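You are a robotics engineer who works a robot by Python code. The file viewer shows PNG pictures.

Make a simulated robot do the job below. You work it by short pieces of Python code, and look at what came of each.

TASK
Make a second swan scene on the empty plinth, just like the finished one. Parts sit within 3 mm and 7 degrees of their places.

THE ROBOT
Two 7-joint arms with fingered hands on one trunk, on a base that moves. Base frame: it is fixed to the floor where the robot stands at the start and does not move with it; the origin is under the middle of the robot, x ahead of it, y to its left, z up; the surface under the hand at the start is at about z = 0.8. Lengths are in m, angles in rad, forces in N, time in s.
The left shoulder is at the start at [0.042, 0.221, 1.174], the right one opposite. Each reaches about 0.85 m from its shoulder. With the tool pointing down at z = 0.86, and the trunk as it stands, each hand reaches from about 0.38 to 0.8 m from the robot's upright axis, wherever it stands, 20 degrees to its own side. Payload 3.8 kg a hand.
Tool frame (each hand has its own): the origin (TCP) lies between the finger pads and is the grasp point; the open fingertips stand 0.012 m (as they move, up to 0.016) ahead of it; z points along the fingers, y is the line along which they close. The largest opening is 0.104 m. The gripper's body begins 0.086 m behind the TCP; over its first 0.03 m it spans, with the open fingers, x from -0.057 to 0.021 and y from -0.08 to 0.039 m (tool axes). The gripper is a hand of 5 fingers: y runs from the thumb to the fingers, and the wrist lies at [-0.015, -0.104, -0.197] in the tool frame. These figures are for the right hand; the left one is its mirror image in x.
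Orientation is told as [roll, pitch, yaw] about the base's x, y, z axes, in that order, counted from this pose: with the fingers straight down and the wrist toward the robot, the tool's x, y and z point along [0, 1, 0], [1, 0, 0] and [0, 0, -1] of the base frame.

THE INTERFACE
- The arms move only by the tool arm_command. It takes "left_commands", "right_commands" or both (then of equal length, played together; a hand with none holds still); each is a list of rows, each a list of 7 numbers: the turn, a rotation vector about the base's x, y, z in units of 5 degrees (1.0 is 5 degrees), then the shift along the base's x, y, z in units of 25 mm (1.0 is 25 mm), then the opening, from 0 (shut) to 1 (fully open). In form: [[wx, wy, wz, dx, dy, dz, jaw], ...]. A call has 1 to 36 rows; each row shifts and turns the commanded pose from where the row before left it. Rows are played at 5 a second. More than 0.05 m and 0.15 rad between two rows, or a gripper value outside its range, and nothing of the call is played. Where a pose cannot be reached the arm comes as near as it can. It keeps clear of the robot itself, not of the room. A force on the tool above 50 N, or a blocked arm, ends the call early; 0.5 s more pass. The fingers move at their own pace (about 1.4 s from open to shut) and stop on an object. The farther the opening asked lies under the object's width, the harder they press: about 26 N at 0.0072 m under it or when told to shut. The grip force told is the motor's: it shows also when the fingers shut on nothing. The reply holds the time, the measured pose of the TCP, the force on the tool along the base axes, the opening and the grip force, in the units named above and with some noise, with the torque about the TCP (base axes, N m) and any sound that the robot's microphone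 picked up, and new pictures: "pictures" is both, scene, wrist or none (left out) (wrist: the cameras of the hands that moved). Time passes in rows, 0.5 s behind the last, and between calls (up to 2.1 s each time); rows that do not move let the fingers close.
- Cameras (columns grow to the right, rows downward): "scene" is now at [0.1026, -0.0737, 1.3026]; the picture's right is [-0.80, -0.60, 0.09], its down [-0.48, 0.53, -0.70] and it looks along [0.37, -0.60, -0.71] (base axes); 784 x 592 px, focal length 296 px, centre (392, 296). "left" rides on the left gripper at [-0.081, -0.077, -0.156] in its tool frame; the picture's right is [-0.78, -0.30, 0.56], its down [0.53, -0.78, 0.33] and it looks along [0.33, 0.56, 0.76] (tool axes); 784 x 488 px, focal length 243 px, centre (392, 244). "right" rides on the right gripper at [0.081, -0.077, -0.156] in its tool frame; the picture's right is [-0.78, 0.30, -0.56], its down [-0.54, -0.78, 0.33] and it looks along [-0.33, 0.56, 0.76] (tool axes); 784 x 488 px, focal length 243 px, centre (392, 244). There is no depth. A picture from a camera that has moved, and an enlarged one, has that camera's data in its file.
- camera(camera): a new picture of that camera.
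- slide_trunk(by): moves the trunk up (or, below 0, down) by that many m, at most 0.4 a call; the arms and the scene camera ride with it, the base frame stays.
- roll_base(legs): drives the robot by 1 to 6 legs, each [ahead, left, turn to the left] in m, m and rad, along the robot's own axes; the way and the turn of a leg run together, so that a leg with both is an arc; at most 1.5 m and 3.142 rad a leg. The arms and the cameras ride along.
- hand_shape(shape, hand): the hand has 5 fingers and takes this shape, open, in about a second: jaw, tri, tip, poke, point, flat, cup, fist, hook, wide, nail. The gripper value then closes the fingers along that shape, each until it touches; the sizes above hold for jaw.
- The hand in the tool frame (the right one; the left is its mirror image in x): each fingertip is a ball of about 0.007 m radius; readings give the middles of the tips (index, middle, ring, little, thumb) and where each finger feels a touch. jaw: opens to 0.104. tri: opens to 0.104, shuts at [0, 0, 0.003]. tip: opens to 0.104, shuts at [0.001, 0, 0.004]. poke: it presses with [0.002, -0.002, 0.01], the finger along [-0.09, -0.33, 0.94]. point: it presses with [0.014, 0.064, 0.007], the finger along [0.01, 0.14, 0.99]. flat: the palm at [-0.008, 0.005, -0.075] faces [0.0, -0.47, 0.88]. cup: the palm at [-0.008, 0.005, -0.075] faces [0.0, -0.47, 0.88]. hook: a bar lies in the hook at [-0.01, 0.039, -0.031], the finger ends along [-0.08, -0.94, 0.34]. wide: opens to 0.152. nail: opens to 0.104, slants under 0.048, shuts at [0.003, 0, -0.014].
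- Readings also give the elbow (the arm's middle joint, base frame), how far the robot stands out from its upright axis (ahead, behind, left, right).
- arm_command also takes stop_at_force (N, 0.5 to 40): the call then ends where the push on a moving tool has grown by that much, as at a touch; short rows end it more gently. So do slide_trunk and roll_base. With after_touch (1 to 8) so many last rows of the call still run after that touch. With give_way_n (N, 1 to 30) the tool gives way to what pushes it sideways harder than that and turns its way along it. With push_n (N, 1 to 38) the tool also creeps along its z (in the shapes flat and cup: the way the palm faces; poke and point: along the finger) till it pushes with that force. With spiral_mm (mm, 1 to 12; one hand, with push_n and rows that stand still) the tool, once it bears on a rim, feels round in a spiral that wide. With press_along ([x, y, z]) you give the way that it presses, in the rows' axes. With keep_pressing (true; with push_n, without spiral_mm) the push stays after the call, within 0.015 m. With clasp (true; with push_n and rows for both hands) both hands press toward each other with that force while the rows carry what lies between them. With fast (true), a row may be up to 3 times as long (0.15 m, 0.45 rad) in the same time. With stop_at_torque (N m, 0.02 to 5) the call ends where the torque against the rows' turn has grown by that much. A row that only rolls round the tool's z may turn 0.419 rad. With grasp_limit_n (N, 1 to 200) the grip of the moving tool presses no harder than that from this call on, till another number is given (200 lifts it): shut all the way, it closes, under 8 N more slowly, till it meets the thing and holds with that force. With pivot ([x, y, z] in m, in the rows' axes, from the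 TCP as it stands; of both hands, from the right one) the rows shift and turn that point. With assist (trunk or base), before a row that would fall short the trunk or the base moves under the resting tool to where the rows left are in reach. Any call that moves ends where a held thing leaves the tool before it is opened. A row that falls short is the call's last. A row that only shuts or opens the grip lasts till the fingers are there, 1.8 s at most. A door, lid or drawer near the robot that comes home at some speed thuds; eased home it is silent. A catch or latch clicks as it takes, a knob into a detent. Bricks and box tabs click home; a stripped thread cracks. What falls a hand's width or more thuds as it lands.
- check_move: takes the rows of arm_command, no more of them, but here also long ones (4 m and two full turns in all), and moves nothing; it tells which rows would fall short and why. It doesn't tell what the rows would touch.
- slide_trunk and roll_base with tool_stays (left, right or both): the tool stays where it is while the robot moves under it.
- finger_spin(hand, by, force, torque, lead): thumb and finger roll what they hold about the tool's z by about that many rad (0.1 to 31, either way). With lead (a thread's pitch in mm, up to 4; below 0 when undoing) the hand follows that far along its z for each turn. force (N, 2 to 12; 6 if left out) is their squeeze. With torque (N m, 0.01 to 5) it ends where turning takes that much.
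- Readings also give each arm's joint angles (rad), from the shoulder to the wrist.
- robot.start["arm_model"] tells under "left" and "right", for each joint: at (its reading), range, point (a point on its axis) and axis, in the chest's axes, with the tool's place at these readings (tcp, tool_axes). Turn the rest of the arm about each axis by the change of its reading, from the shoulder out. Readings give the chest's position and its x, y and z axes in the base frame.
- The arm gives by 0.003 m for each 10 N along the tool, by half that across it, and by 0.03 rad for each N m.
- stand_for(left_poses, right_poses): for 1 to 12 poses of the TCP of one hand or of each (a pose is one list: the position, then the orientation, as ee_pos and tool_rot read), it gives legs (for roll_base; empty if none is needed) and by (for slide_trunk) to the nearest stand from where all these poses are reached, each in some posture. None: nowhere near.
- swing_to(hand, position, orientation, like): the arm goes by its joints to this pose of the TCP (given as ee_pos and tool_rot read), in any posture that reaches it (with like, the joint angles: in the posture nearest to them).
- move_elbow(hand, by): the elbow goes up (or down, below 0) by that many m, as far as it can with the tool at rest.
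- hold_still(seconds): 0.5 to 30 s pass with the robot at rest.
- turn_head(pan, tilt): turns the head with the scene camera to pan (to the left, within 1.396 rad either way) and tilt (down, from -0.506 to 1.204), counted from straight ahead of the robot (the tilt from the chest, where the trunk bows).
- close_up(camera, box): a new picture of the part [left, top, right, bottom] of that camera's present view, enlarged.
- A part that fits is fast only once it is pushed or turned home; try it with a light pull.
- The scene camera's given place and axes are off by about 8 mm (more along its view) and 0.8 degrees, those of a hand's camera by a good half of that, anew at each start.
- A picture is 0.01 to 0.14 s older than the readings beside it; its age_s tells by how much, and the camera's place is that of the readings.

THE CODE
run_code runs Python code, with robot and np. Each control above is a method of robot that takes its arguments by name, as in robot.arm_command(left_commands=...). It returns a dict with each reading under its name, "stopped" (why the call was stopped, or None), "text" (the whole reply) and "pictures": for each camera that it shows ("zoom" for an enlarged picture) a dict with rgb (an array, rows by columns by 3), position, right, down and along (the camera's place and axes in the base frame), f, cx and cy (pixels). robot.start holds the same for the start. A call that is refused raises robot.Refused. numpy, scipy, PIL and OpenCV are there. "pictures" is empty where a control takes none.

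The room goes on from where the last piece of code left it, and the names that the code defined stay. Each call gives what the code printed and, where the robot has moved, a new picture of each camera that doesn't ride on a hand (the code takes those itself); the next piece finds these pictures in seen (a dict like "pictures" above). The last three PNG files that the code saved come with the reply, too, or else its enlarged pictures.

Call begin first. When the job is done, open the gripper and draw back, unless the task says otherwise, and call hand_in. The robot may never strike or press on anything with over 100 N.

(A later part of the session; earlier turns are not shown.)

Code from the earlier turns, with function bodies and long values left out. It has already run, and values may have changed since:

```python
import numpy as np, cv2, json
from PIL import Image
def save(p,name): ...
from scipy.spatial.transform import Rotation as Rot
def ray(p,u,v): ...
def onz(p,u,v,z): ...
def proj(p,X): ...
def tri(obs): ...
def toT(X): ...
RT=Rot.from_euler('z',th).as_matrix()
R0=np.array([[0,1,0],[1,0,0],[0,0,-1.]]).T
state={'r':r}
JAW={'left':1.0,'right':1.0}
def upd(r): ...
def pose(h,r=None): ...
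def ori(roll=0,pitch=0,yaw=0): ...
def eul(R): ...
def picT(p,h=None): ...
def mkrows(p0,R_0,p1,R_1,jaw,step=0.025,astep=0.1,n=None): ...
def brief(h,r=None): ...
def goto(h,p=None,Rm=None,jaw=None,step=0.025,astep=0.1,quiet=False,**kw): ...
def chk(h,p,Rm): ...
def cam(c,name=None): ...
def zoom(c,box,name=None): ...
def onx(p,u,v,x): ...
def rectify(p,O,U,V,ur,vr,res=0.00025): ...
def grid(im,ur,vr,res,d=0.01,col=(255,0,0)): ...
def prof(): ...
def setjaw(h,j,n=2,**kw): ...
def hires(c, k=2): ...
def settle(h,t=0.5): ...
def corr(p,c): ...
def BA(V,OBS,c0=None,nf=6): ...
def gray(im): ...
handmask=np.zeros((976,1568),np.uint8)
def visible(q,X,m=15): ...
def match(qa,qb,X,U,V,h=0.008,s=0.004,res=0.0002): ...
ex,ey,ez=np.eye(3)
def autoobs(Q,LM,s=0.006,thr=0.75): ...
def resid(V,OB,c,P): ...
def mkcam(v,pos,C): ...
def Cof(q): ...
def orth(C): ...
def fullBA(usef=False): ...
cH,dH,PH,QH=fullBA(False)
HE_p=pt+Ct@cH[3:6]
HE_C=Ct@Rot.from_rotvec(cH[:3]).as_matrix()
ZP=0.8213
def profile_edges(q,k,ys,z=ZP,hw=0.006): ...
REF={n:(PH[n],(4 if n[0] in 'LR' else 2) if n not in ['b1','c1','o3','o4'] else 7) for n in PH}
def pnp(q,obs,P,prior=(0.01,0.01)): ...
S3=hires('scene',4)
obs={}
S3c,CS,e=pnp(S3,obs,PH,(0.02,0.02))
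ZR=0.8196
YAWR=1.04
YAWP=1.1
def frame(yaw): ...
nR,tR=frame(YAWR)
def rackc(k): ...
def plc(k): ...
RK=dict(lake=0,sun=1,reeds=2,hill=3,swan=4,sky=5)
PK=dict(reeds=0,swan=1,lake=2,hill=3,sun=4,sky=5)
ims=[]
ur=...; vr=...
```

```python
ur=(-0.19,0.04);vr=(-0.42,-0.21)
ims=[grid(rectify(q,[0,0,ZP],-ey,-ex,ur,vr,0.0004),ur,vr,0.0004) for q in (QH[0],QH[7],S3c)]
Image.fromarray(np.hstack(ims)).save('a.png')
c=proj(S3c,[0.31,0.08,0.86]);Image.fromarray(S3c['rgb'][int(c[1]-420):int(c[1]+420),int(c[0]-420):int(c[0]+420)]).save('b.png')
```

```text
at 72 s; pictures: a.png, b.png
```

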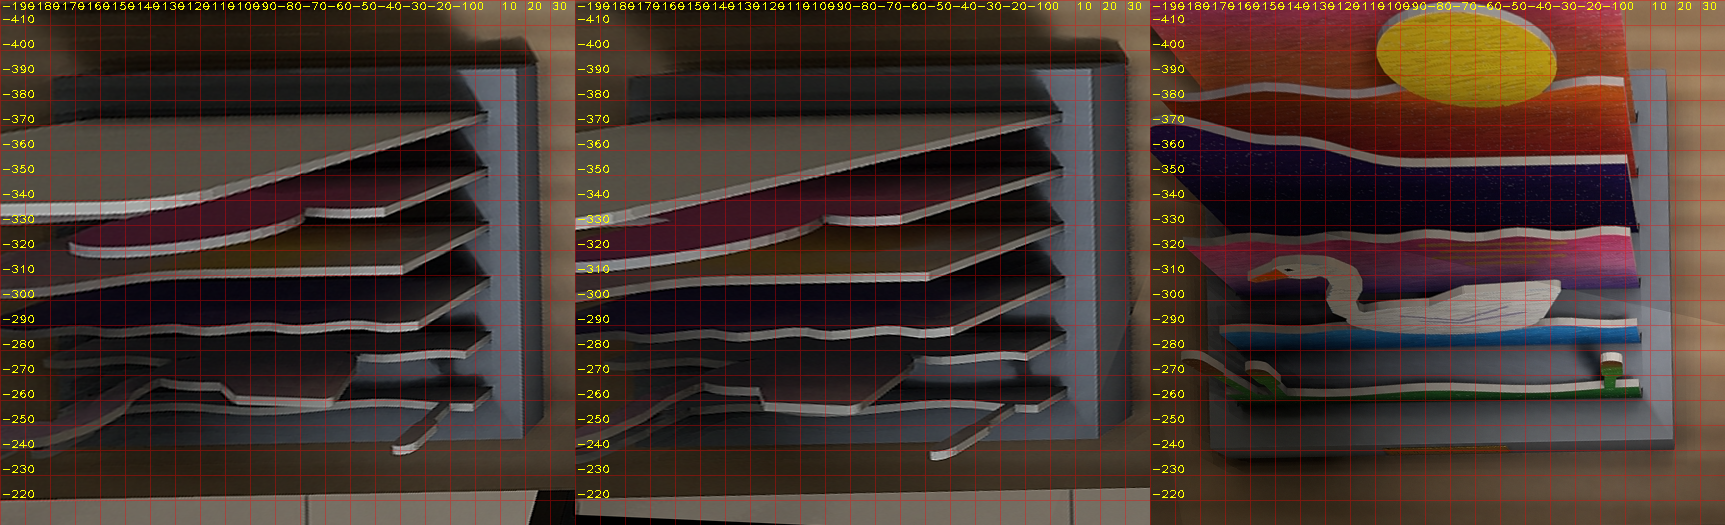

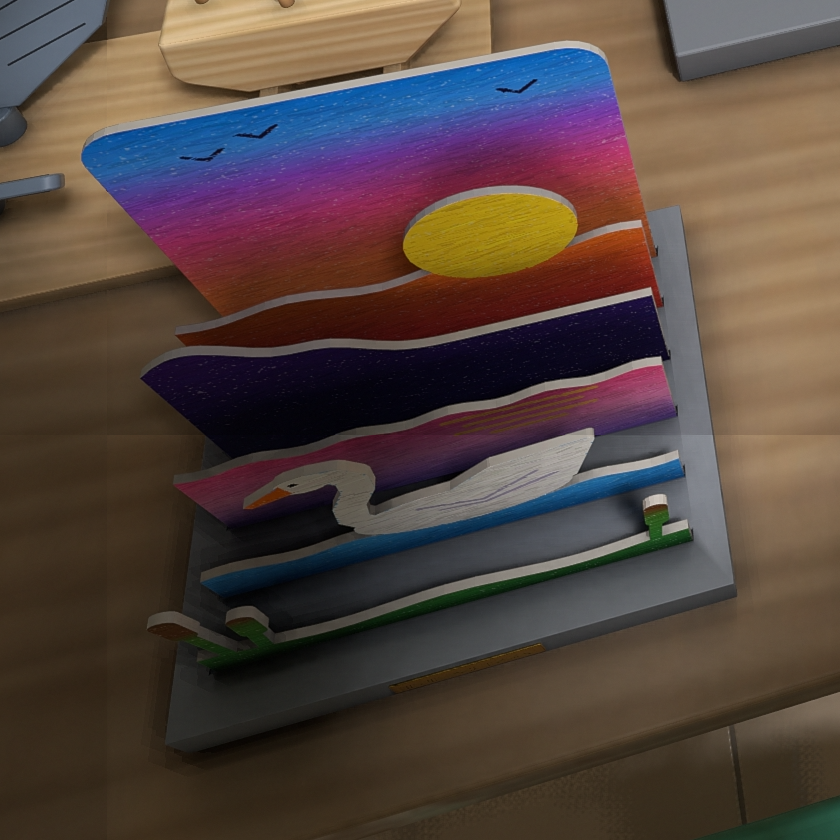

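```python
def finc(k): return np.array([0.2619+0.022*k,0.075+0.0003*k,ZP])
nF,tF=frame(0.9)
rows=[]
for q,sg in ((QH[0],1),(QH[7],1),(S3c,-1)):
    ims=[]
    for k in range(5):
        ur=(0.04,0.095);vr=(-0.075,0.01)
        ims.append(grid(rectify(q,finc(k)+sg*nF*0.0015,-tF,-ez,ur,vr,0.00025)[:340,:220],ur,vr,0.00025))
    ur=(0.04,0.095);vr=(-0.175,-0.09)
    ims.append(grid(rectify(q,finc(5)+sg*nF*0.0015,-tF,-ez,ur,vr,0.00025)[:340,:220],ur,vr,0.00025))
    rows.append(np.hstack(ims))
Image.fromarray(np.vstack(rows)).save('a.png')
```

```text
at 72 s; pictures: a.png
```

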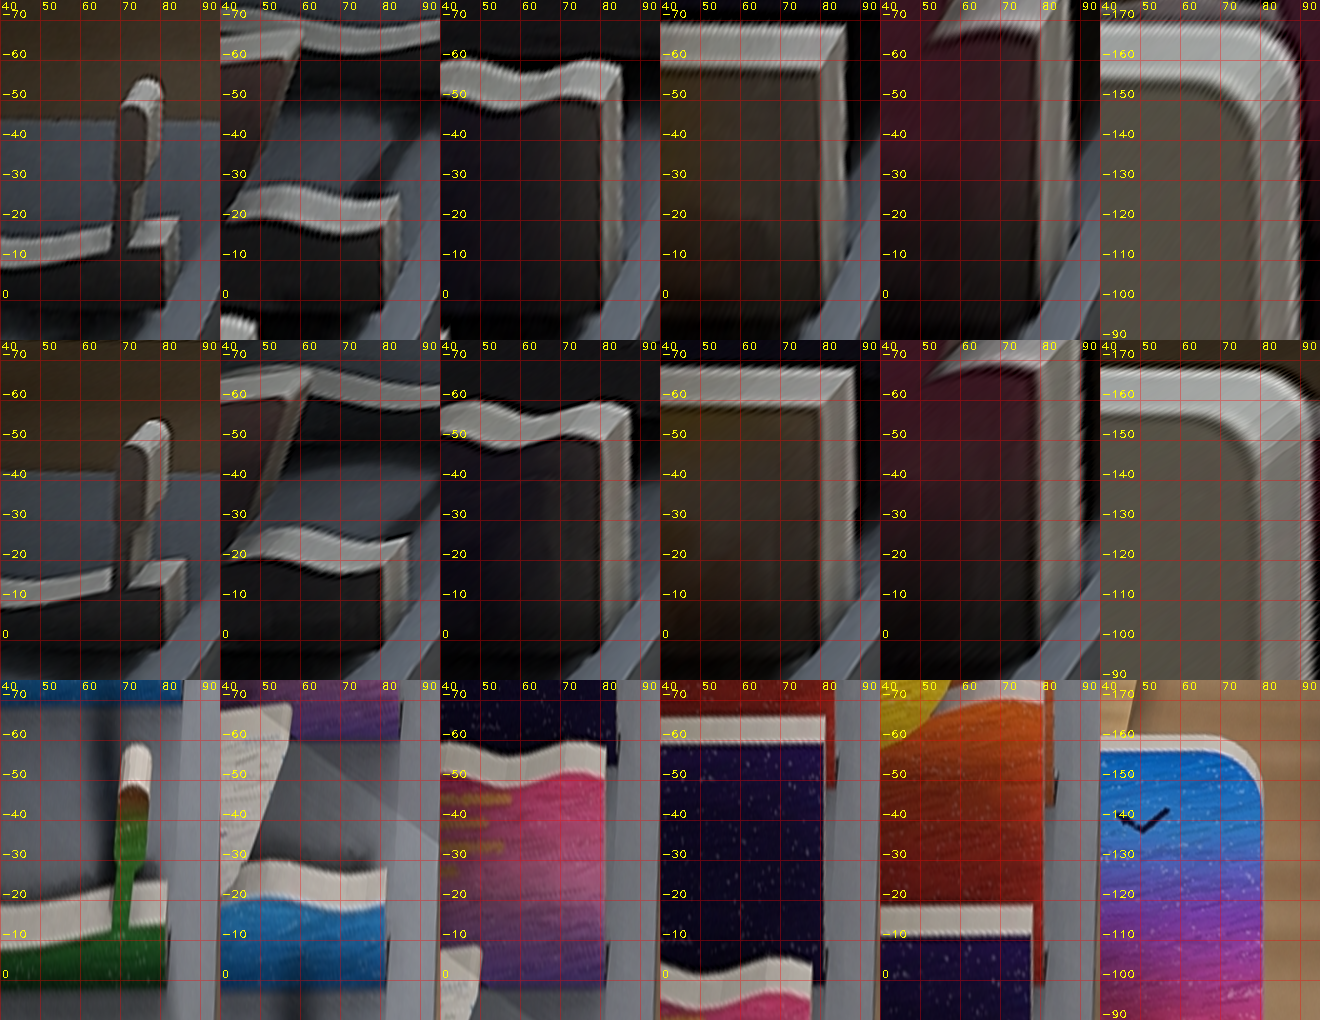

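```python
def wcal(q,ps=None):
    p,Rm=ps or q['pose'];return mkcam(q,p+Rm@HE_p,Rm@HE_C)
def inmask(q,X,m=12):
    u,v=proj(q,X);H,W=q['rgb'].shape[:2]
    if (np.array(X)-q['position'])@q['along']<0.02 or not(m<u<W-m and m<v<H-m):return False
    if q.get('cam')=='right':
        U=int((u-q['cx'])*486.4/q['f']+784);V=int((v-q['cy'])*486.4/q['f']+488)
        if not(0<=U<1568 and 0<=V<976) or handmask[V,U]:return False
    return True
def locate(q,skip=(),s=0.004,prior=(0.003,0.002),thr=0.85,verbose=True):
    obs={}
    for n,(X,ref) in REF.items():
        if n in skip or not inmask(q,X):continue
        Y,sc=match(QH[ref],q,X,ex,ey,h=0.006,s=s)
        if Y is not None and sc>thr:obs[n]=proj(q,Y)
    if len(obs)<4:
        print('few landmarks',list(obs));return q
    q2,c,e=pnp(q,obs,PH,prior)
    if verbose:print('locate n',len(obs),'c',np.round(c*1000,2),'med',np.round(np.median(np.abs(e)),2),'max',np.round(np.abs(e).max(),2))
    return q2
def toolfrom(q):
    Rm=Cof(q)@HE_C.T;return q['position']-Rm@HE_p,Rm
def rel(h,dp=(0,0,0),w=(0,0,0),n=1,pad=0,**kw):
    row=[*map(float,RT@np.array(w,float)/n/5),*map(float,RT@np.array(dp,float)/n/0.025),float(JAW[h])]
    return upd(robot.arm_command(**{h+'_commands':[row]*n+[[0,0,0,0,0,0,JAW[h]]]*pad},**kw))
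goto('right',[0.58,-0.14,1.04],ori())
goto('right',[0.63,-0.12,0.90],ori())
upd(robot.hand_shape(shape='tip',hand='right'));setjaw('right',0.03)
tips=[];last=None
for dp,w in [((0,0,0),(0,0,0)),((.0003,0,0),(0,0,0)),((.0003,0,0),(0,0,0)),((-.0003,0,0),(0,0,0)),((-.0003,0,0),(0,0,0)),((0,.0005,0),(0,0,0)),((0,0,-.002),(0,0,0)),((0,0,-.005),(0,0,0)),((0,0,0),(0,0,.2)),((0,0,0),(0,0,-.2)),((0,0,0),(3,0,0)),((0,0,0),(-3,0,0))]:
    r=rel('right',dp,w,pad=2);tips.append(r['right_fingertips'])
    q=locate(wcal(hires('right')),verbose=False);p,Rm=toolfrom(q)
    print(dp,w,'vision',np.round(p*1000,2),np.round(eul(Rm),2),'reading',np.round(pose('right')[0]*1000,1),np.round(eul(pose('right')[1]),2))
print(np.mean(tips,0)*1000,np.std(tips,0)*1000)
save(q,'w.png')
```

```text
right p [ 0.5783 -0.1384  1.04  ] rpy [-0.34  0.34  0.29] F [-0.6  0.1  0.3] Tq [-0.01 -0.04 -0.06] gap 0.0212 grip 0.0 stopped: None
right p [ 0.6294 -0.1214  0.8994] rpy [0.   0.   0.34] F [ 0.   0.9 -0.1] Tq [0. 0. 0.] gap 0.0212 grip 0.1 stopped: None
(0, 0, 0) (0, 0, 0) vision [ 629.41 -121.73  899.25] [ 0.21 -0.16  0.3 ] reading [ 629.4 -121.5  899.9] [ 0.11 -0.06  0.29]
(0.0003, 0, 0) (0, 0, 0) vision [ 629.59 -121.64  898.88] [ 0.19 -0.17  0.31] reading [ 629.5 -121.4  899.5] [ 0.11 -0.06  0.29]
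(0.0003, 0, 0) (0, 0, 0) vision [ 631.26 -120.98  899.13] [ 0.17 -0.16  0.29] reading [ 630.4 -120.4  898.8] [ 0.11 -0.06  0.29]
(-0.0003, 0, 0) (0, 0, 0) vision [ 631.2  -120.87  899.1 ] [ 0.17 -0.17  0.3 ] reading [ 630.3 -120.2  898.8] [ 0.11 -0.06  0.29]
(-0.0003, 0, 0) (0, 0, 0) vision [ 631.2  -120.94  899.05] [ 0.18 -0.17  0.3 ] reading [ 630.3 -120.3  898.8] [ 0.11 -0.06  0.29]
(0, 0.0005, 0) (0, 0, 0) vision [ 630.37 -120.59  898.63] [ 0.17 -0.17  0.31] reading [ 631.  -121.7  899.8] [ 0.   -0.06  0.34]
(0, 0, -0.002) (0, 0, 0) vision [ 630.19 -119.79  897.16] [ 0.15 -0.15  0.32] reading [ 630.1 -119.1  897.1] [ 0.   -0.06  0.34]
(0, 0, -0.005) (0, 0, 0) vision [ 630.43 -120.31  892.28] [ 0.16 -0.12  0.28] reading [ 630.1 -120.4  893.3] [ 0.   -0.06  0.29]
(0, 0, 0) (0, 0, 0.2) vision [ 630.46 -120.09  892.57] [ 0.18 -0.16  0.3 ] reading [ 630.1 -120.1  893.6] [ 0.11 -0.06  0.29]
(0, 0, 0) (0, 0, -0.2) vision [ 630.51 -120.09  892.61] [ 0.16 -0.14  0.3 ] reading [ 630.1 -120.1  893.6] [ 0.11 -0.06  0.29]
(0, 0, 0) (3, 0, 0) vision [ 631.19 -120.95  893.38] [ 3.25 -0.38 -0.04] reading [ 631.5 -121.5  894.2] [ 3.15 -0.34 -0.06]
(0, 0, 0) (-3, 0, 0) vision [ 630.94 -120.97  892.69] [ 0.13 -0.44 -0.  ] reading [ 631.4 -120.6  893.4] [ 0.  -0.4  0. ]
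[[  0.825   14.0083   4.4667]
 [ -9.8     -4.2    -46.8   ]
 [-25.6     -8.1    -55.2   ]
 [-36.7083  -8.0083 -62.0167]
 [ -0.4417 -10.6167   2.8583]] [[ 0.3789 13.3839  0.3145]
 [ 0.      0.      0.    ]
 [ 0.      0.      0.    ]
 [ 0.304   0.0276  0.0553]
 [ 0.1935  2.3769  0.1935]]
at 96 s; pictures: scene, w.png
```

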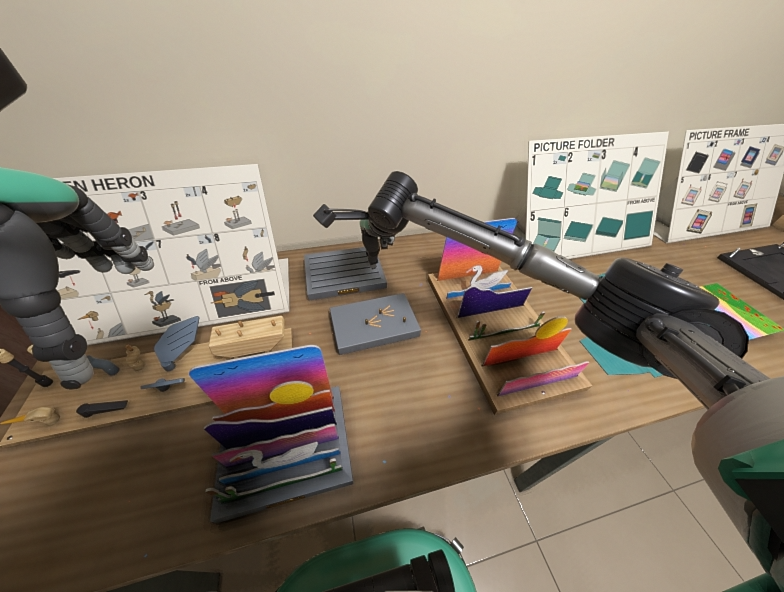

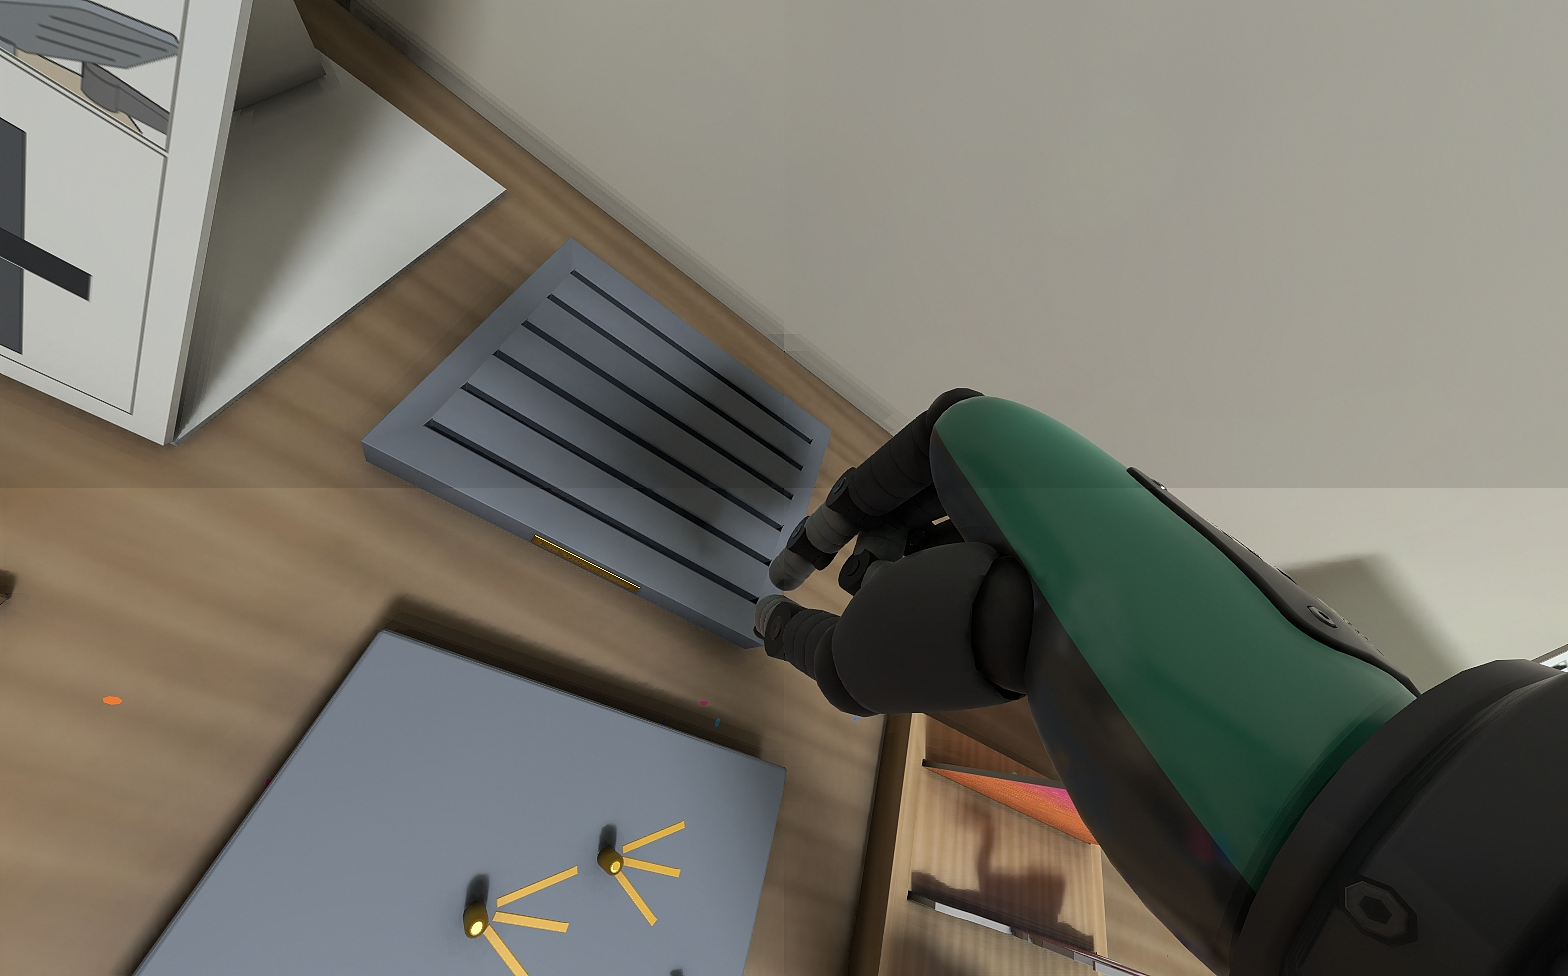

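```python
print(np.array(tips)[:,[0,4]].reshape(len(tips),-1)*1000)
def vis(verbose=False,**k):
    q=locate(wcal(hires('right')),verbose=verbose,**k);return q,toolfrom(q)
for dx in [0,0,0.3,0.3,0.3,-0.3,-0.3,0,0]:
    rel('right',(dx/1000,0,0.01),n=1)
    r=rel('right',(0,0,-0.01),n=4,pad=1)
    q,(p,Rm)=vis()
    print(dx,'vision',np.round(p*1000,2),np.round(eul(Rm),2),'reading',np.round(pose('right')[0]*1000,1),np.round(eul(pose('right')[1]),2),r['chest position'])
save(q,'w.png')
```

```text
[[  0.4  53.3   4.1   0.2 -18.5   3.5]
 [  0.3  31.    4.1  -0.5  -9.9   2.8]
 [  0.5   8.2   4.9  -0.5  -9.9   2.8]
 [  0.5   8.2   4.9  -0.5  -9.9   2.8]
 [  0.5   8.2   4.9  -0.5  -9.9   2.8]
 [  0.5   8.2   4.9  -0.5  -9.9   2.8]
 [  1.2   8.5   4.3  -0.5  -9.9   2.8]
 [  1.2   8.5   4.3  -0.5  -9.9   2.8]
 [  1.2   8.5   4.3  -0.5  -9.9   2.8]
 [  1.2   8.5   4.3  -0.5  -9.9   2.8]
 [  1.2   8.5   4.3  -0.5  -9.9   2.8]
 [  1.2   8.5   4.3  -0.5  -9.9   2.8]]
0 vision [ 631.67 -120.97  891.46] [ 0.13 -0.43 -0.03] reading [ 631.8 -121.3  892. ] [ 0.  -0.4  0. ] [0.0036, 0.0007, 1.1766]
0 vision [ 631.23 -120.12  891.65] [ 0.16 -0.39 -0.06] reading [ 630.6 -120.   893. ] [ 0.   -0.46 -0.11] [0.0037, 0.0007, 1.1766]
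0.3 vision [ 631.97 -121.16  892.53] [ 0.13 -0.4  -0.04] reading [ 631.5 -120.5  892.7] [ 0.  -0.4  0. ] [0.0036, 0.0007, 1.1766]
0.3 vision [ 631.55 -121.04  892.91] [ 0.12 -0.4  -0.03] reading [ 630.8 -120.8  893.1] [-0.06 -0.4   0.  ] [0.0037, 0.0008, 1.1766]
0.3 vision [ 632.07 -120.48  891.4 ] [ 0.13 -0.4  -0.03] reading [ 631.3 -120.5  892.1] [-0.06 -0.4   0.  ] [0.0037, 0.0007, 1.1766]
-0.3 vision [ 630.53 -120.23  893.15] [ 0.17 -0.44 -0.03] reading [ 630.  -119.8  893. ] [-0.06 -0.4   0.  ] [0.001, -0.0008, 1.1787]
-0.3 vision [ 631.63 -120.54  893.01] [ 0.14 -0.42 -0.02] reading [ 631.8 -119.7  892.5] [-0.06 -0.4   0.  ] [0.0009, -0.0008, 1.1787]
0 vision [ 630.98 -120.72  892.14] [ 0.15 -0.42 -0.05] reading [ 630.7 -120.9  892.2] [ 0.   -0.46 -0.06] [0.0009, -0.0008, 1.1787]
0 vision [ 631.77 -120.4   892.46] [ 0.17 -0.41 -0.01] reading [ 631.6 -120.4  892.3] [-0.06 -0.4   0.06] [0.001, -0.0008, 1.1787]
at 112 s; pictures: scene, w.png
```

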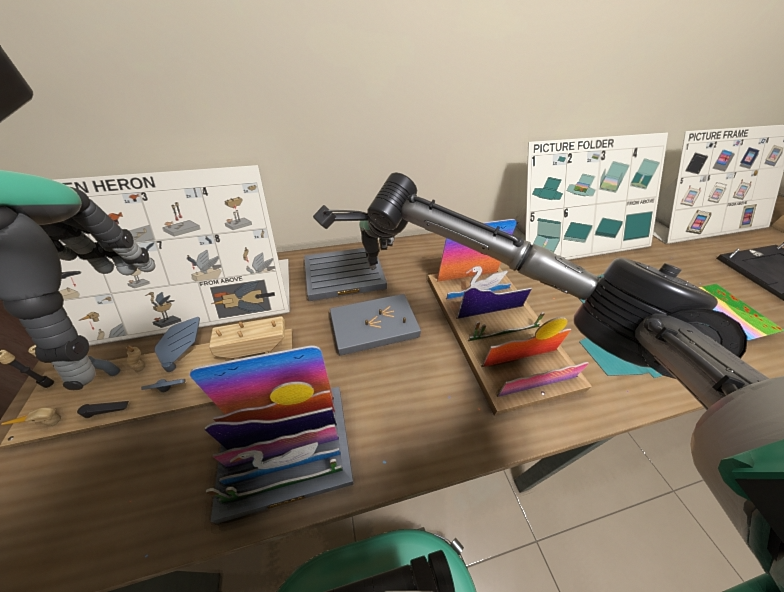

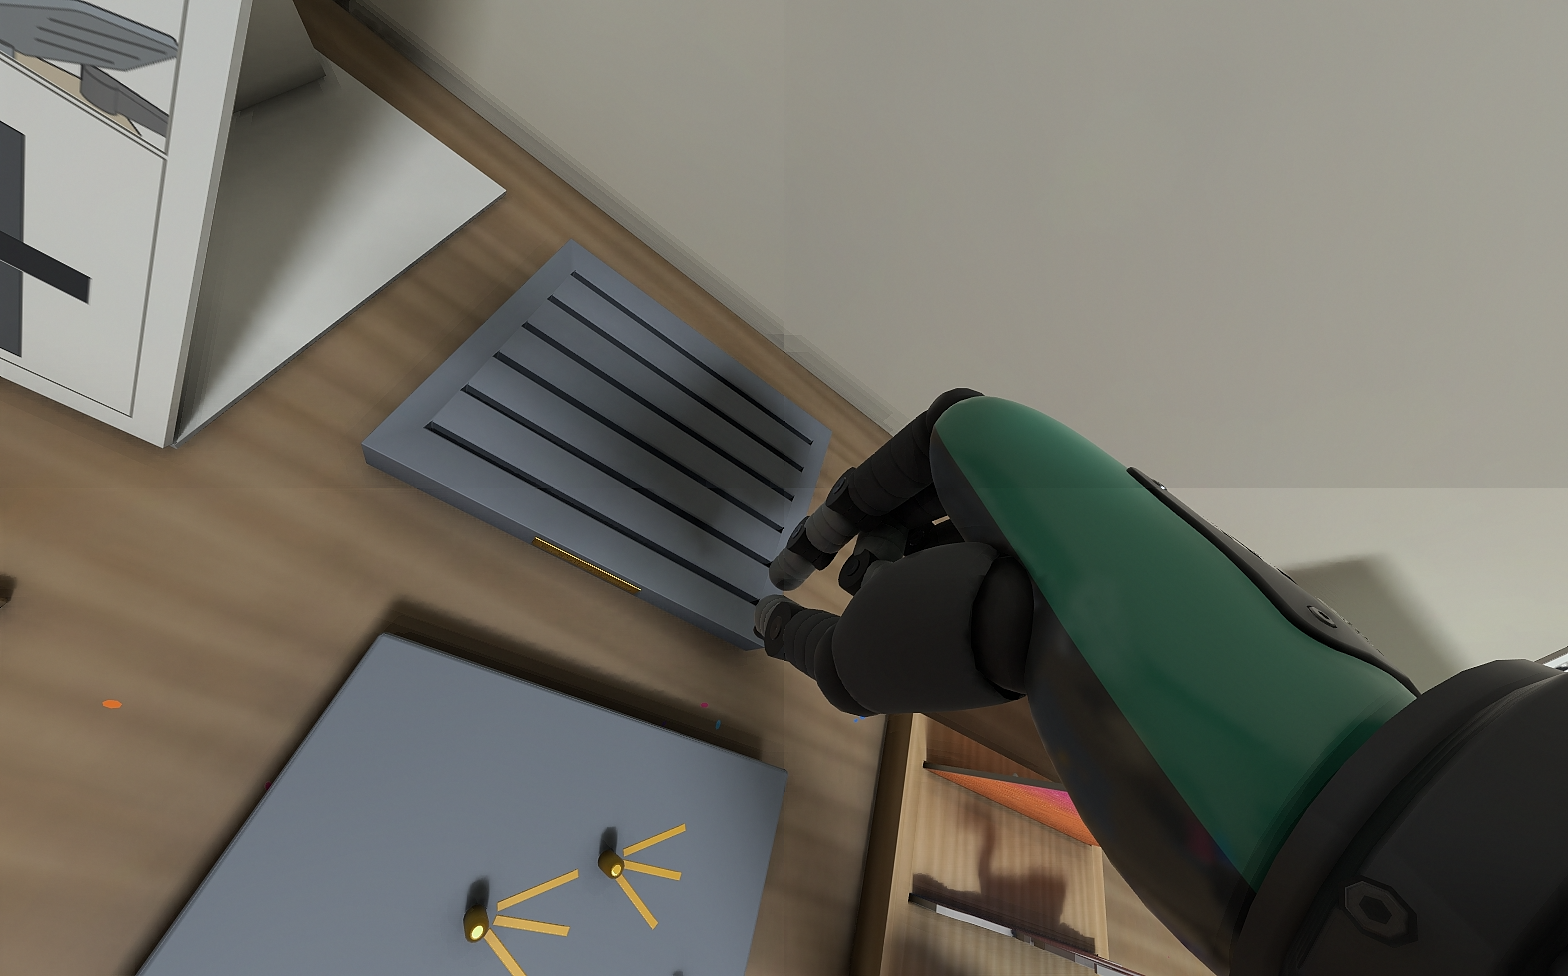

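```python
def drawtips(q,r=None,h='right'):
    r=r or state['r'];p,Rm=toolfrom(q) if q['cam']=='right' else pose(h);im=q['rgb'].copy()
    for t in r[h+'_fingertips']:
        X=p+Rm@np.array(t);uv=proj(q,X);d=(X-q['position'])@q['along']
        cv2.circle(im,(int(uv[0]),int(uv[1])),int(0.007*q['f']/d),(255,0,0),1)
    return im
def zoomat(c,X,k=6,name=None):
    W,H=(784,592) if c=='scene' else (784,488)
    b=cam(c); b=wcal(b) if c=='right' else (corr(b,CS) if c=='scene' else b)
    u,v=proj(b,X);w,h=W/k/2,H/k/2
    u=min(max(u,w),W-w);v=min(max(v,h),H-h)
    z=zoom(c,[u-w,v-h,u+w,v+h]);z=wcal(z) if c=='right' else (corr(z,CS) if c=='scene' else z)
    if name:save(z,name)
    return z
z=zoomat('right',pose('right')[0],6);Image.fromarray(drawtips(z)).save('a.png')
def base_pose(p,Rm): return [*map(float,RT@np.array(p)),*map(float,Rot.from_matrix(RT@Rm@R0.T).as_euler('xyz'))]
Rg=ori(0,-4.5,1)
P=[base_pose(x,Rg) for x in [[0.44,-0.433,0.855],[0.44,-0.433,0.98],[0.319,-0.36,0.86],[0.319,-0.36,1.0],[0.379,-0.39,1.05],[0.619,-0.358,1.05],[0.65,-0.135,0.86],[0.76,-0.06,0.96],[0.76,-0.06,1.1],[0.716,-0.07,0.87]]]
print(robot.stand_for(right_poses=P)['text'])
```

```text
legs: [[0.0, 0.075, 0.0], [0.0, 0.0, 0.524]]
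by: 0.0
at 112 s; pictures: scene, a.png
```

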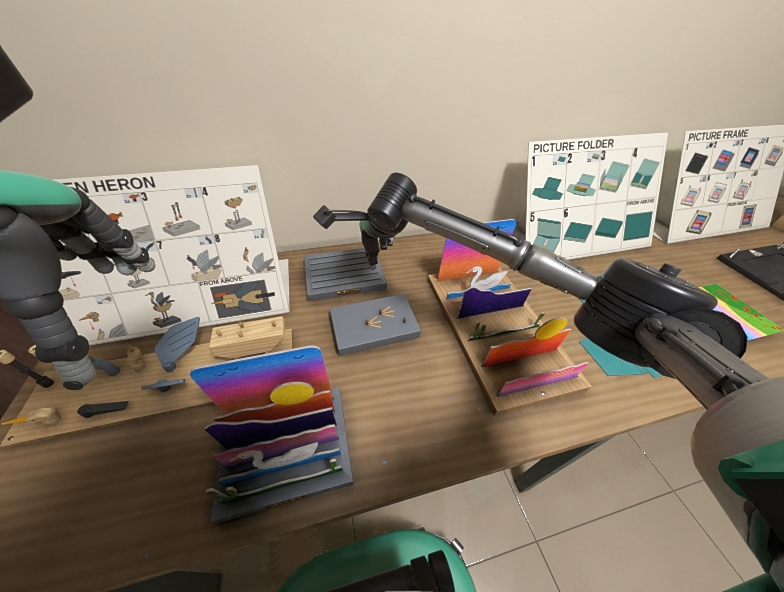

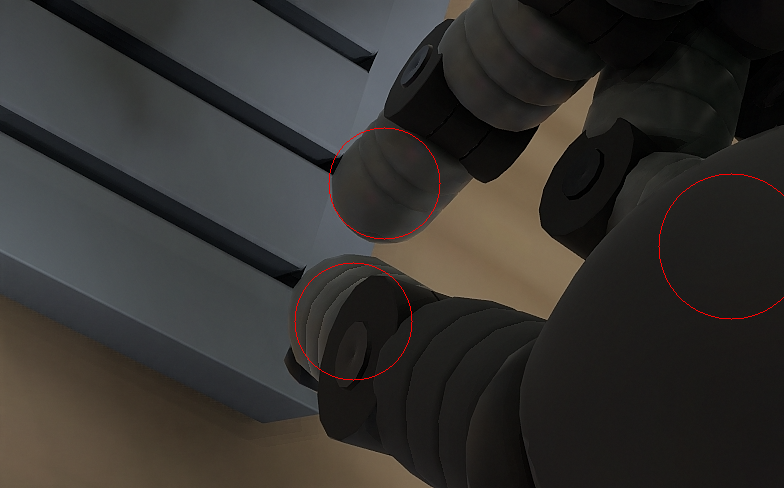

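```python
for x,b in zip([[0.44,-0.433,0.855],[0.44,-0.433,0.98],[0.319,-0.36,0.86],[0.319,-0.36,1.0],[0.379,-0.39,1.05],[0.619,-0.358,1.05],[0.65,-0.135,0.86],[0.76,-0.06,0.96],[0.76,-0.06,1.1],[0.716,-0.07,0.87]],P):
    print(x,robot.stand_for(right_poses=[b])['text'].replace('\n',' '))
def chkpath(h,wps):
    p0,R_0=pose(h);rows=[]
    for p,Rm in wps:
        rows+=mkrows(p0,R_0,p,Rm,JAW[h],0.06,0.15);p0,R_0=np.array(p,float),Rm
    return robot.check_move(**{h+'_commands':rows})['text'].split('\n')[0]
print(chkpath('right',[([0.6,-0.14,1.02],Rg),([0.44,-0.433,1.02],Rg),([0.44,-0.433,0.85],Rg)]))
print(chkpath('right',[([0.6,-0.14,1.02],Rg),([0.44,-0.36,0.97],Rg),([0.319,-0.36,0.96],Rg),([0.319,-0.36,0.86],Rg)]))
print(chkpath('right',[([0.6,-0.14,1.02],Rg),([0.44,-0.36,0.97],Rg),([0.379,-0.39,0.98],Rg),([0.379,-0.39,0.9],Rg)]))
```

```text
[0.44, -0.433, 0.855] legs: [] by: 0.0
[0.44, -0.433, 0.98] legs: [] by: 0.0
[0.319, -0.36, 0.86] legs: [] by: 0.0
[0.319, -0.36, 1.0] legs: [] by: 0.1
[0.379, -0.39, 1.05] legs: [] by: 0.0
[0.619, -0.358, 1.05] legs: [] by: 0.0
[0.65, -0.135, 0.86] legs: [] by: -0.1
[0.76, -0.06, 0.96] legs: [[0.0, 0.0, 0.524]] by: 0.0
[0.76, -0.06, 1.1] legs: [[0.0, 0.075, 0.0], [0.0, 0.0, 0.524]] by: 0.0
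[0.716, -0.07, 0.87] legs: [] by: -0.2
every row is in reach
right hand would fall short: row 11, 12, 13 (row 11: joint 4 at its end (1 is at the shoulder); short by 0.04 m and 0.0 rad; another posture of the arm reaches the last pose; with assist the robot looks for a place from which the rows are in reach)
every row is in reach
at 112 s; pictures: scene
```

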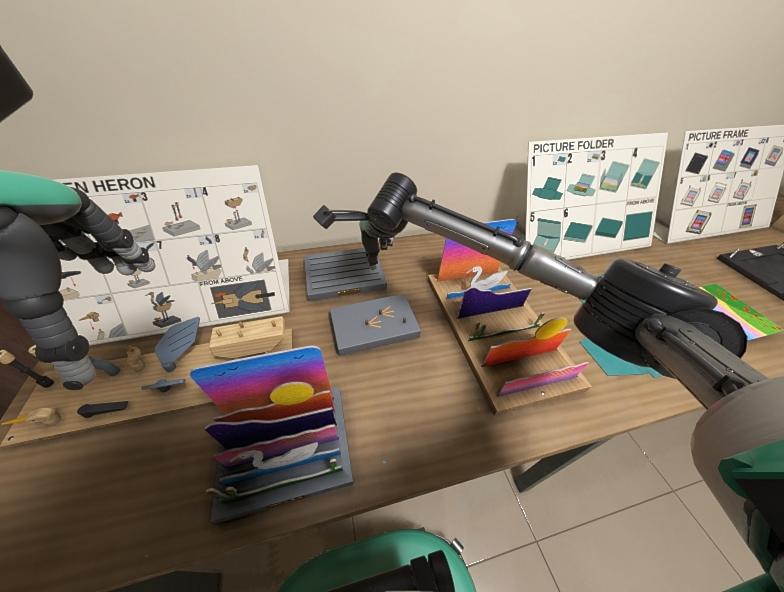

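```python
for x in [[0.65,-0.135,0.85],[0.672,-0.09,0.86],[0.694,-0.0,0.86],[0.716,-0.07,0.86],[0.738,-0.09,0.91],[0.76,-0.06,0.95],[0.76,-0.06,1.02]]:
    print(x,chkpath('right',[([0.6,-0.14,1.0],Rg),([x[0],x[1],max(1.0,x[2])],Rg),(x,Rg)]))
print(state['r']['right_joint angles'])
print(chkpath('right',[([0.6,-0.14,1.02],Rg),([0.44,-0.36,0.97],Rg),([0.36,-0.42,0.95],Rg),([0.319,-0.42,0.90],Rg),([0.319,-0.42,0.86],Rg)]))
```

```text
[0.65, -0.135, 0.85] every row is in reach
[0.672, -0.09, 0.86] every row is in reach
[0.694, -0.0, 0.86] every row is in reach
[0.716, -0.07, 0.86] every row is in reach
[0.738, -0.09, 0.91] every row is in reach
[0.76, -0.06, 0.95] every row is in reach
[0.76, -0.06, 1.02] every row is in reach
[1.213, 0.569, -1.155, 1.484, 0.679, -1.232, 0.874]
every row is in reach
at 112 s; pictures: scene
```

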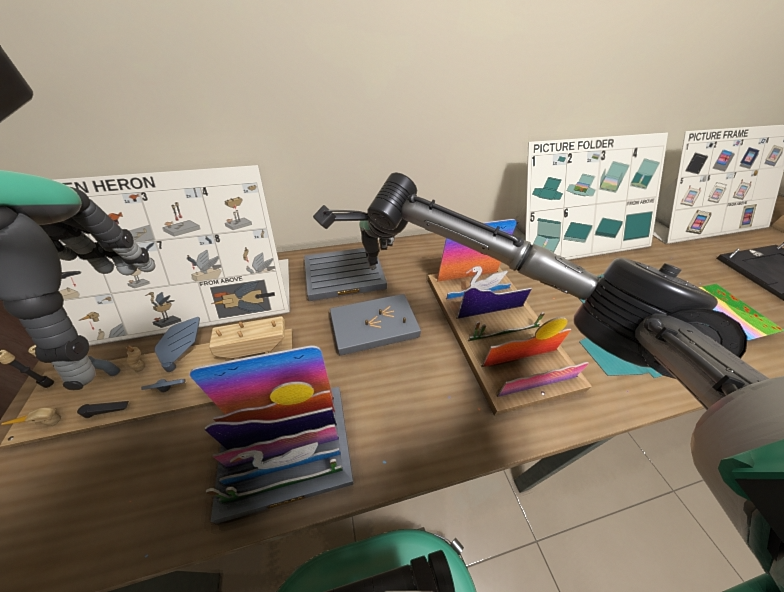

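```python
def waitjaw(h,j,tmax=6,**kw):
    last=None
    for i in range(tmax):
        r=setjaw(h,j,3,**kw);t=np.array(r[h+'_fingertips'])
        if last is not None and np.abs(t-last).max()<0.0015:break
        last=t
    print('gap',r[h+'_finger_gap'],'grip',r[h+'_grip_force'],'tips',np.round(t*1000,1).tolist());return r
def rackpt(n,u,h): return rackc(RK[n])-tR*u+ez*h
Rg=ori(0,-4.5,YAWR-3.0)
PIN=np.array([0.0003,-0.0003,0.0036])   # pinch centre in the tool frame
goto('right',[0.58,-0.16,1.02],Rg)
G=rackpt('reeds',0.072,0.033);Tg=G-Rg@PIN;print(G,Tg)
goto('right',[Tg[0],Tg[1],1.02],Rg)
waitjaw('right',0.17)
goto('right',Tg+[0,0,0.05],Rg,step=0.012)
def mark(q,pts,col=(255,0,0),lines=()):
    im=q['rgb'].copy() if isinstance(q,dict) else q
    for X in pts:
        u,v=proj(q,X)-0.5;cv2.drawMarker(im,(int(round(u)),int(round(v))),col,cv2.MARKER_CROSS,9,1)
    for A,B in lines:
        a,b=proj(q,A)-0.5,proj(q,B)-0.5;cv2.line(im,tuple(int(x*16) for x in a),tuple(int(x*16) for x in b),(0,255,0),1,cv2.LINE_AA,4)
    return im
z=zoomat('right',G,3);z['rgb']=drawtips(z);Image.fromarray(mark(z,[G-nR*0.0015,rackpt('reeds',0.072,0.044)])).save('a.png')
z=zoomat('scene',G+[0,0,0.03],5);z['rgb']=drawtips(z);Image.fromarray(mark(z,[G-nR*0.0015])).save('b.png')
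```

```text
right p [ 0.58   -0.1618  1.0211] rpy [ 0.   -4.3  -1.95] F [ 0.2 -0.6 -0.1] Tq [-0.01 -0.    0.02] gap 0.004 grip 0.0 stopped: None
[ 0.4402 -0.4326  0.8526] [ 0.4402 -0.4329  0.8562]
right p [ 0.4396 -0.432   1.0187] rpy [ 0.11 -4.3  -1.95] F [-0.1  0.5  0.3] Tq [-0.02  0.   -0.01] gap 0.004 grip 0.1 stopped: None
gap 0.0175 grip 0.1 tips [[0.0, 15.9, 4.6], [-8.8, -2.9, -46.3], [-25.6, -8.1, -55.2], [-36.8, -8.0, -62.0], [-0.3, -16.6, 2.4]]
right p [ 0.4402 -0.4309  0.9084] rpy [ 0.   -4.64 -1.89] F [-0.3  0.1 -0.6] Tq [ 0.    0.   -0.03] gap 0.0175 grip 0.1 stopped: None
at 121 s; pictures: scene, a.png, b.png
```

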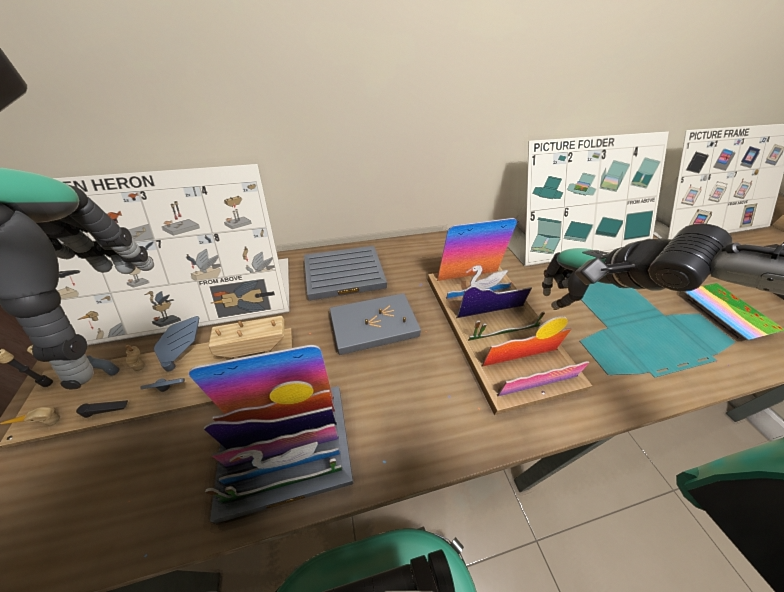

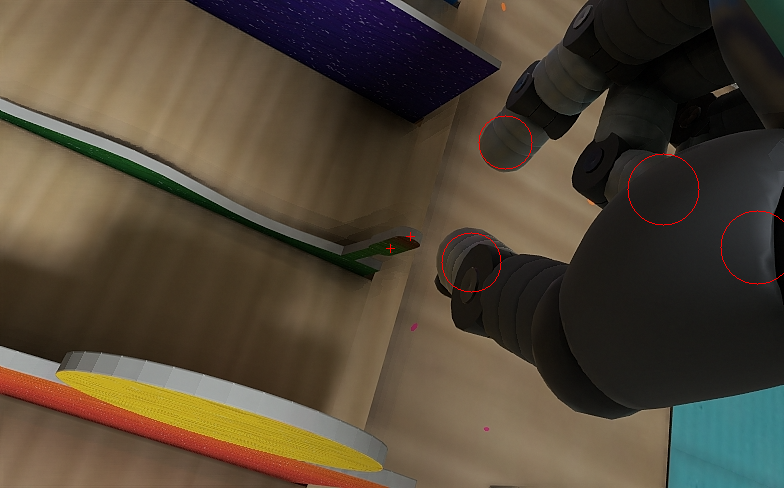

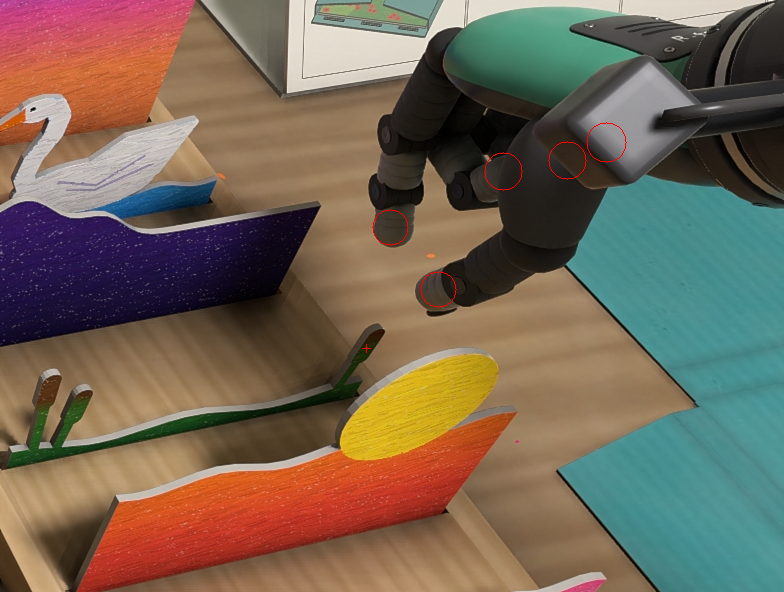

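```python
goto('right',Tg+[0,0,0.015],Rg,step=0.008,stop_at_force=3)
goto('right',Tg,Rg,step=0.005,stop_at_force=3)
settle('right');brief('right')
z=zoomat('right',G,5);z['rgb']=drawtips(z);Image.fromarray(mark(z,[G-nR*0.0015,rackpt('reeds',0.072,0.044)])).save('a.png')
z=zoomat('scene',G+[0,0,0.02],6);z['rgb']=drawtips(z);Image.fromarray(mark(z,[G-nR*0.0015])).save('b.png')
print(state['r']['text'])
```

```text
right p [ 0.4403 -0.4352  0.8704] rpy [ 0.   -4.64 -1.89] F [ 0.1  0.6 -0.4] Tq [ 0.03 -0.01  0.  ] gap 0.0175 grip 0.0 stopped: None
right p [ 0.4397 -0.4313  0.8573] rpy [ 0.   -4.64 -1.89] F [ 0.1  0.  -0.2] Tq [ 0.01 -0.04 -0.04] gap 0.0175 grip 0.2 stopped: None
right p [ 0.4398 -0.4313  0.8574] rpy [ 0.   -4.64 -1.89] F [-0.1 -1.2  0.3] Tq [-0.04 -0.01  0.02] gap 0.0175 grip 0.2 stopped: None
time_s: 124.6
left_ee_pos: [0.3694, -0.0205, 1.1209]
left_tool_rot: [-0.002, 0.0, -0.451]
left_wrist_force: [0.1, 0.2, 0.7]
left_mean force: [-0.23, 0.0, -0.23]
left_wrist_torque: [-0.02, -0.02, 0.02]
left_finger_gap: 0.1036
left_grip_force: 0.0
left_shape: jaw
left_fingertips: [[-0.0065, 0.0583, 0.0032], [0.0107, 0.0597, 0.0042], [0.0276, 0.0603, 0.0005], [0.0433, 0.0579, -0.019], [0.0001, -0.0598, 0.0018]]
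left_joint angles: [2.0, 1.108, -1.253, 2.512, 1.501, -1.7, 1.375]
left_elbow: [0.3727, 0.3431, 1.2282]
right_ee_pos: [0.2067, -0.5803, 0.8574]
right_tool_rot: [0.0, -0.081, -0.486]
right_wrist_force: [-0.6, -1.0, 0.3]
right_mean force: [-0.09, -0.11, 0.02]
right_wrist_torque: [-0.04, 0.01, 0.02]
right_finger_gap: 0.0175
right_grip_force: 0.2
right_shape: tip
right_fingertips: [[0.0, 0.0159, 0.0046], [-0.0088, -0.0029, -0.0463], [-0.0256, -0.0081, -0.0552], [-0.0368, -0.008, -0.062], [-0.0003, -0.0166, 0.0024]]
right_joint angles: [0.923, 1.74, -1.276, 2.039, 0.908, -0.482, 0.792]
right_elbow: [-0.1945, -0.4791, 1.1916]
trunk travel left (down, up): [-0.25, 0.206]
robot x, y, heading: [0.0013, 0.002, -0.452]
stands out: [0.479, 0.365, 0.531, 0.575]
chest position: [0.0033, -0.0011, 1.1781]
chest axes: [[0.8946, -0.4323, -0.1134], [0.4351, 0.9004, 0.0001], [0.1021, -0.0494, 0.9935]]
head pan, tilt: [-0.251, 0.698]
at 125 s; pictures: scene, a.png, b.png
```

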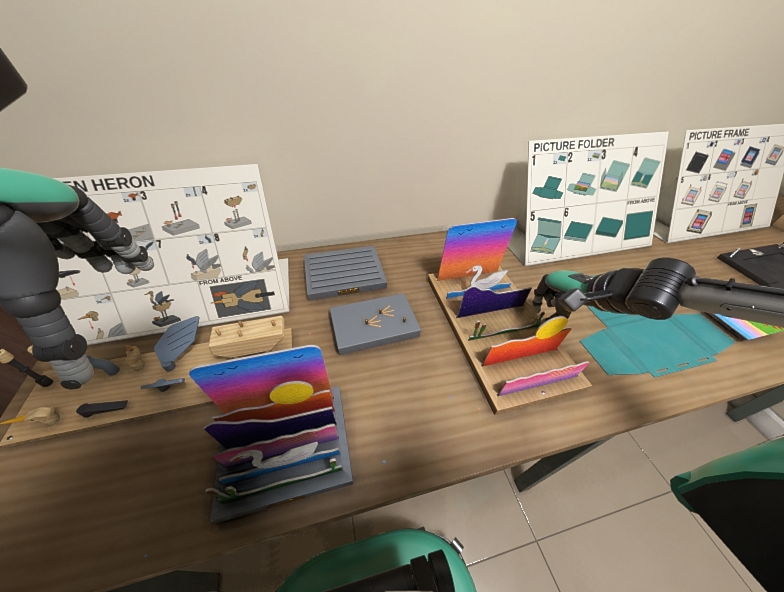

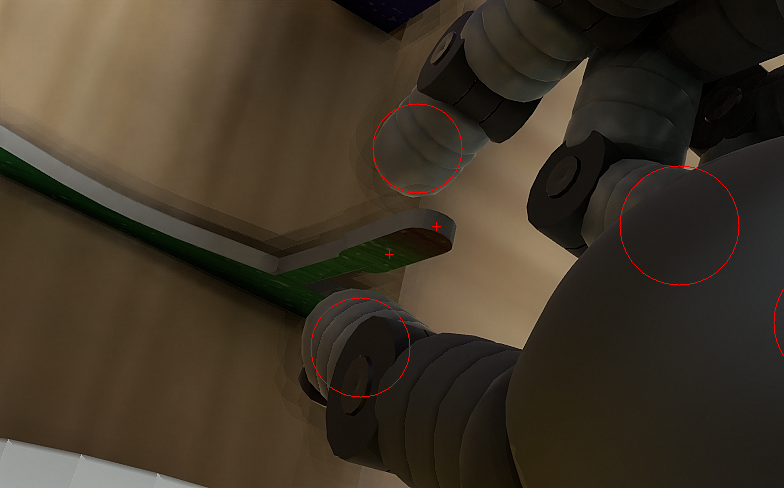

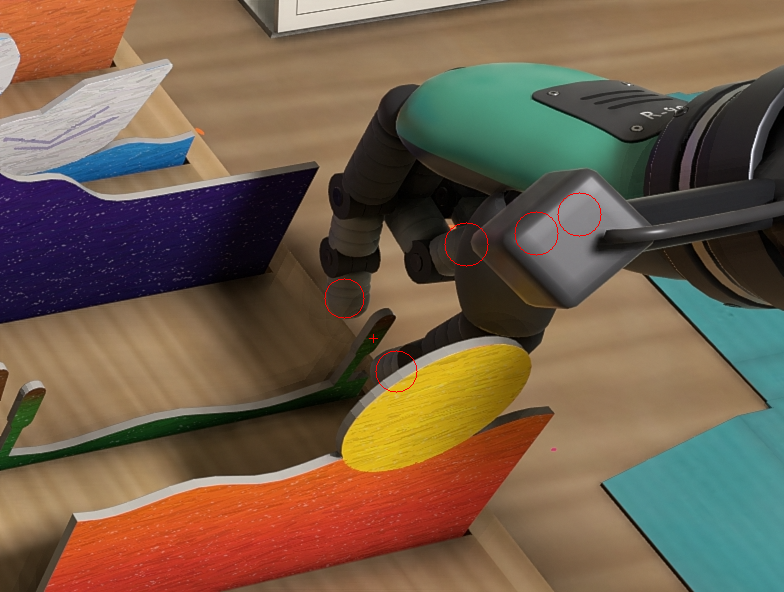

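```python
CMD={h:pose(h) for h in('left','right')}
def play(h,rows,**kw):
    r=upd(robot.arm_command(**{h+'_commands':rows},**kw))
    p,Rm=CMD[h]
    for row in rows:
        p=p+RT.T@np.array(row[3:6])*0.025;Rm=Rot.from_rotvec(RT.T@np.radians(np.array(row[:3])*5)).as_matrix()@Rm
    pm,Rr=pose(h)
    if r['stopped'] or np.linalg.norm(pm-p)>0.004 or 'push_n' in kw or 'pivot' in kw: CMD[h]=(pm,Rr)
    else:
        k=0.25 if np.abs(np.array(rows)[:,:6]).sum()>0.1 else 0
        CMD[h]=(p+k*(pm-p),Rot.from_rotvec(k*Rot.from_matrix(Rr@Rm.T).as_rotvec()).as_matrix()@Rm)
    return r
def goto(h,p=None,Rm=None,jaw=None,step=0.025,astep=0.1,quiet=False,**kw):
    p0,R_0=CMD[h]
    if p is None:p=p0
    if Rm is None:Rm=R_0
    if jaw is not None: JAW[h]=jaw
    rows=mkrows(p0,R_0,p,Rm,JAW[h],step,astep)
    for i in range(0,len(rows),36):
        r=play(h,rows[i:i+36],**kw)
        if r['stopped']: break
    if not quiet or r['stopped']: brief(h)
    return r
def rel(h,dp=(0,0,0),w=(0,0,0),n=1,pad=0,**kw):
    row=[*map(float,RT@np.array(w,float)/n/5),*map(float,RT@np.array(dp,float)/n/0.025),float(JAW[h])]
    return play(h,[row]*n+[[0,0,0,0,0,0,JAW[h]]]*pad,**kw)
CMD['right']=(np.array([0.4401,-0.4322,0.8567]),CMD['right'][1])
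setjaw('right',0.07,3)
r=waitjaw('right',0.0,grasp_limit_n=15);brief('right');print([l for l in r['text'].split('\n') if 'touch' in l or 'feel' in l])
z=zoomat('right',G,5);z['rgb']=drawtips(z);save(z,'a.png')
rel('right',(0,0,0.005),n=3,pad=2);brief('right')
z=zoomat('scene',rackpt('reeds',0,0.02),6,'b.png')
ur=(-0.09,0.09);vr=(-0.07,0.01)
Image.fromarray(grid(rectify(z,rackc(2)-nR*0.0015,-tR,-ez,ur,vr,0.0002),ur,vr,0.0002)).save('c.png')
```

```text
gap 0.0001 grip 15.0 tips [[2.4, 1.9, 2.8], [-7.7, -1.9, -58.4], [-26.3, -5.2, -65.0], [-36.9, -5.2, -70.2], [-2.5, -5.1, 1.4]]
right p [ 0.4397 -0.4318  0.8564] rpy [ 0.06 -4.64 -2.01] F [-0.8  0.8  1.3] Tq [0.04 0.02 0.01] gap 0.0001 grip 15.0 stopped: None
[]
right p [ 0.4403 -0.4328  0.862 ] rpy [ 0.06 -4.64 -2.01] F [-0.7 -0.4  0. ] Tq [0.03 0.   0.02] gap 0.0001 grip 14.9 stopped: None
at 133 s; pictures: scene, a.png, b.png, c.png
```

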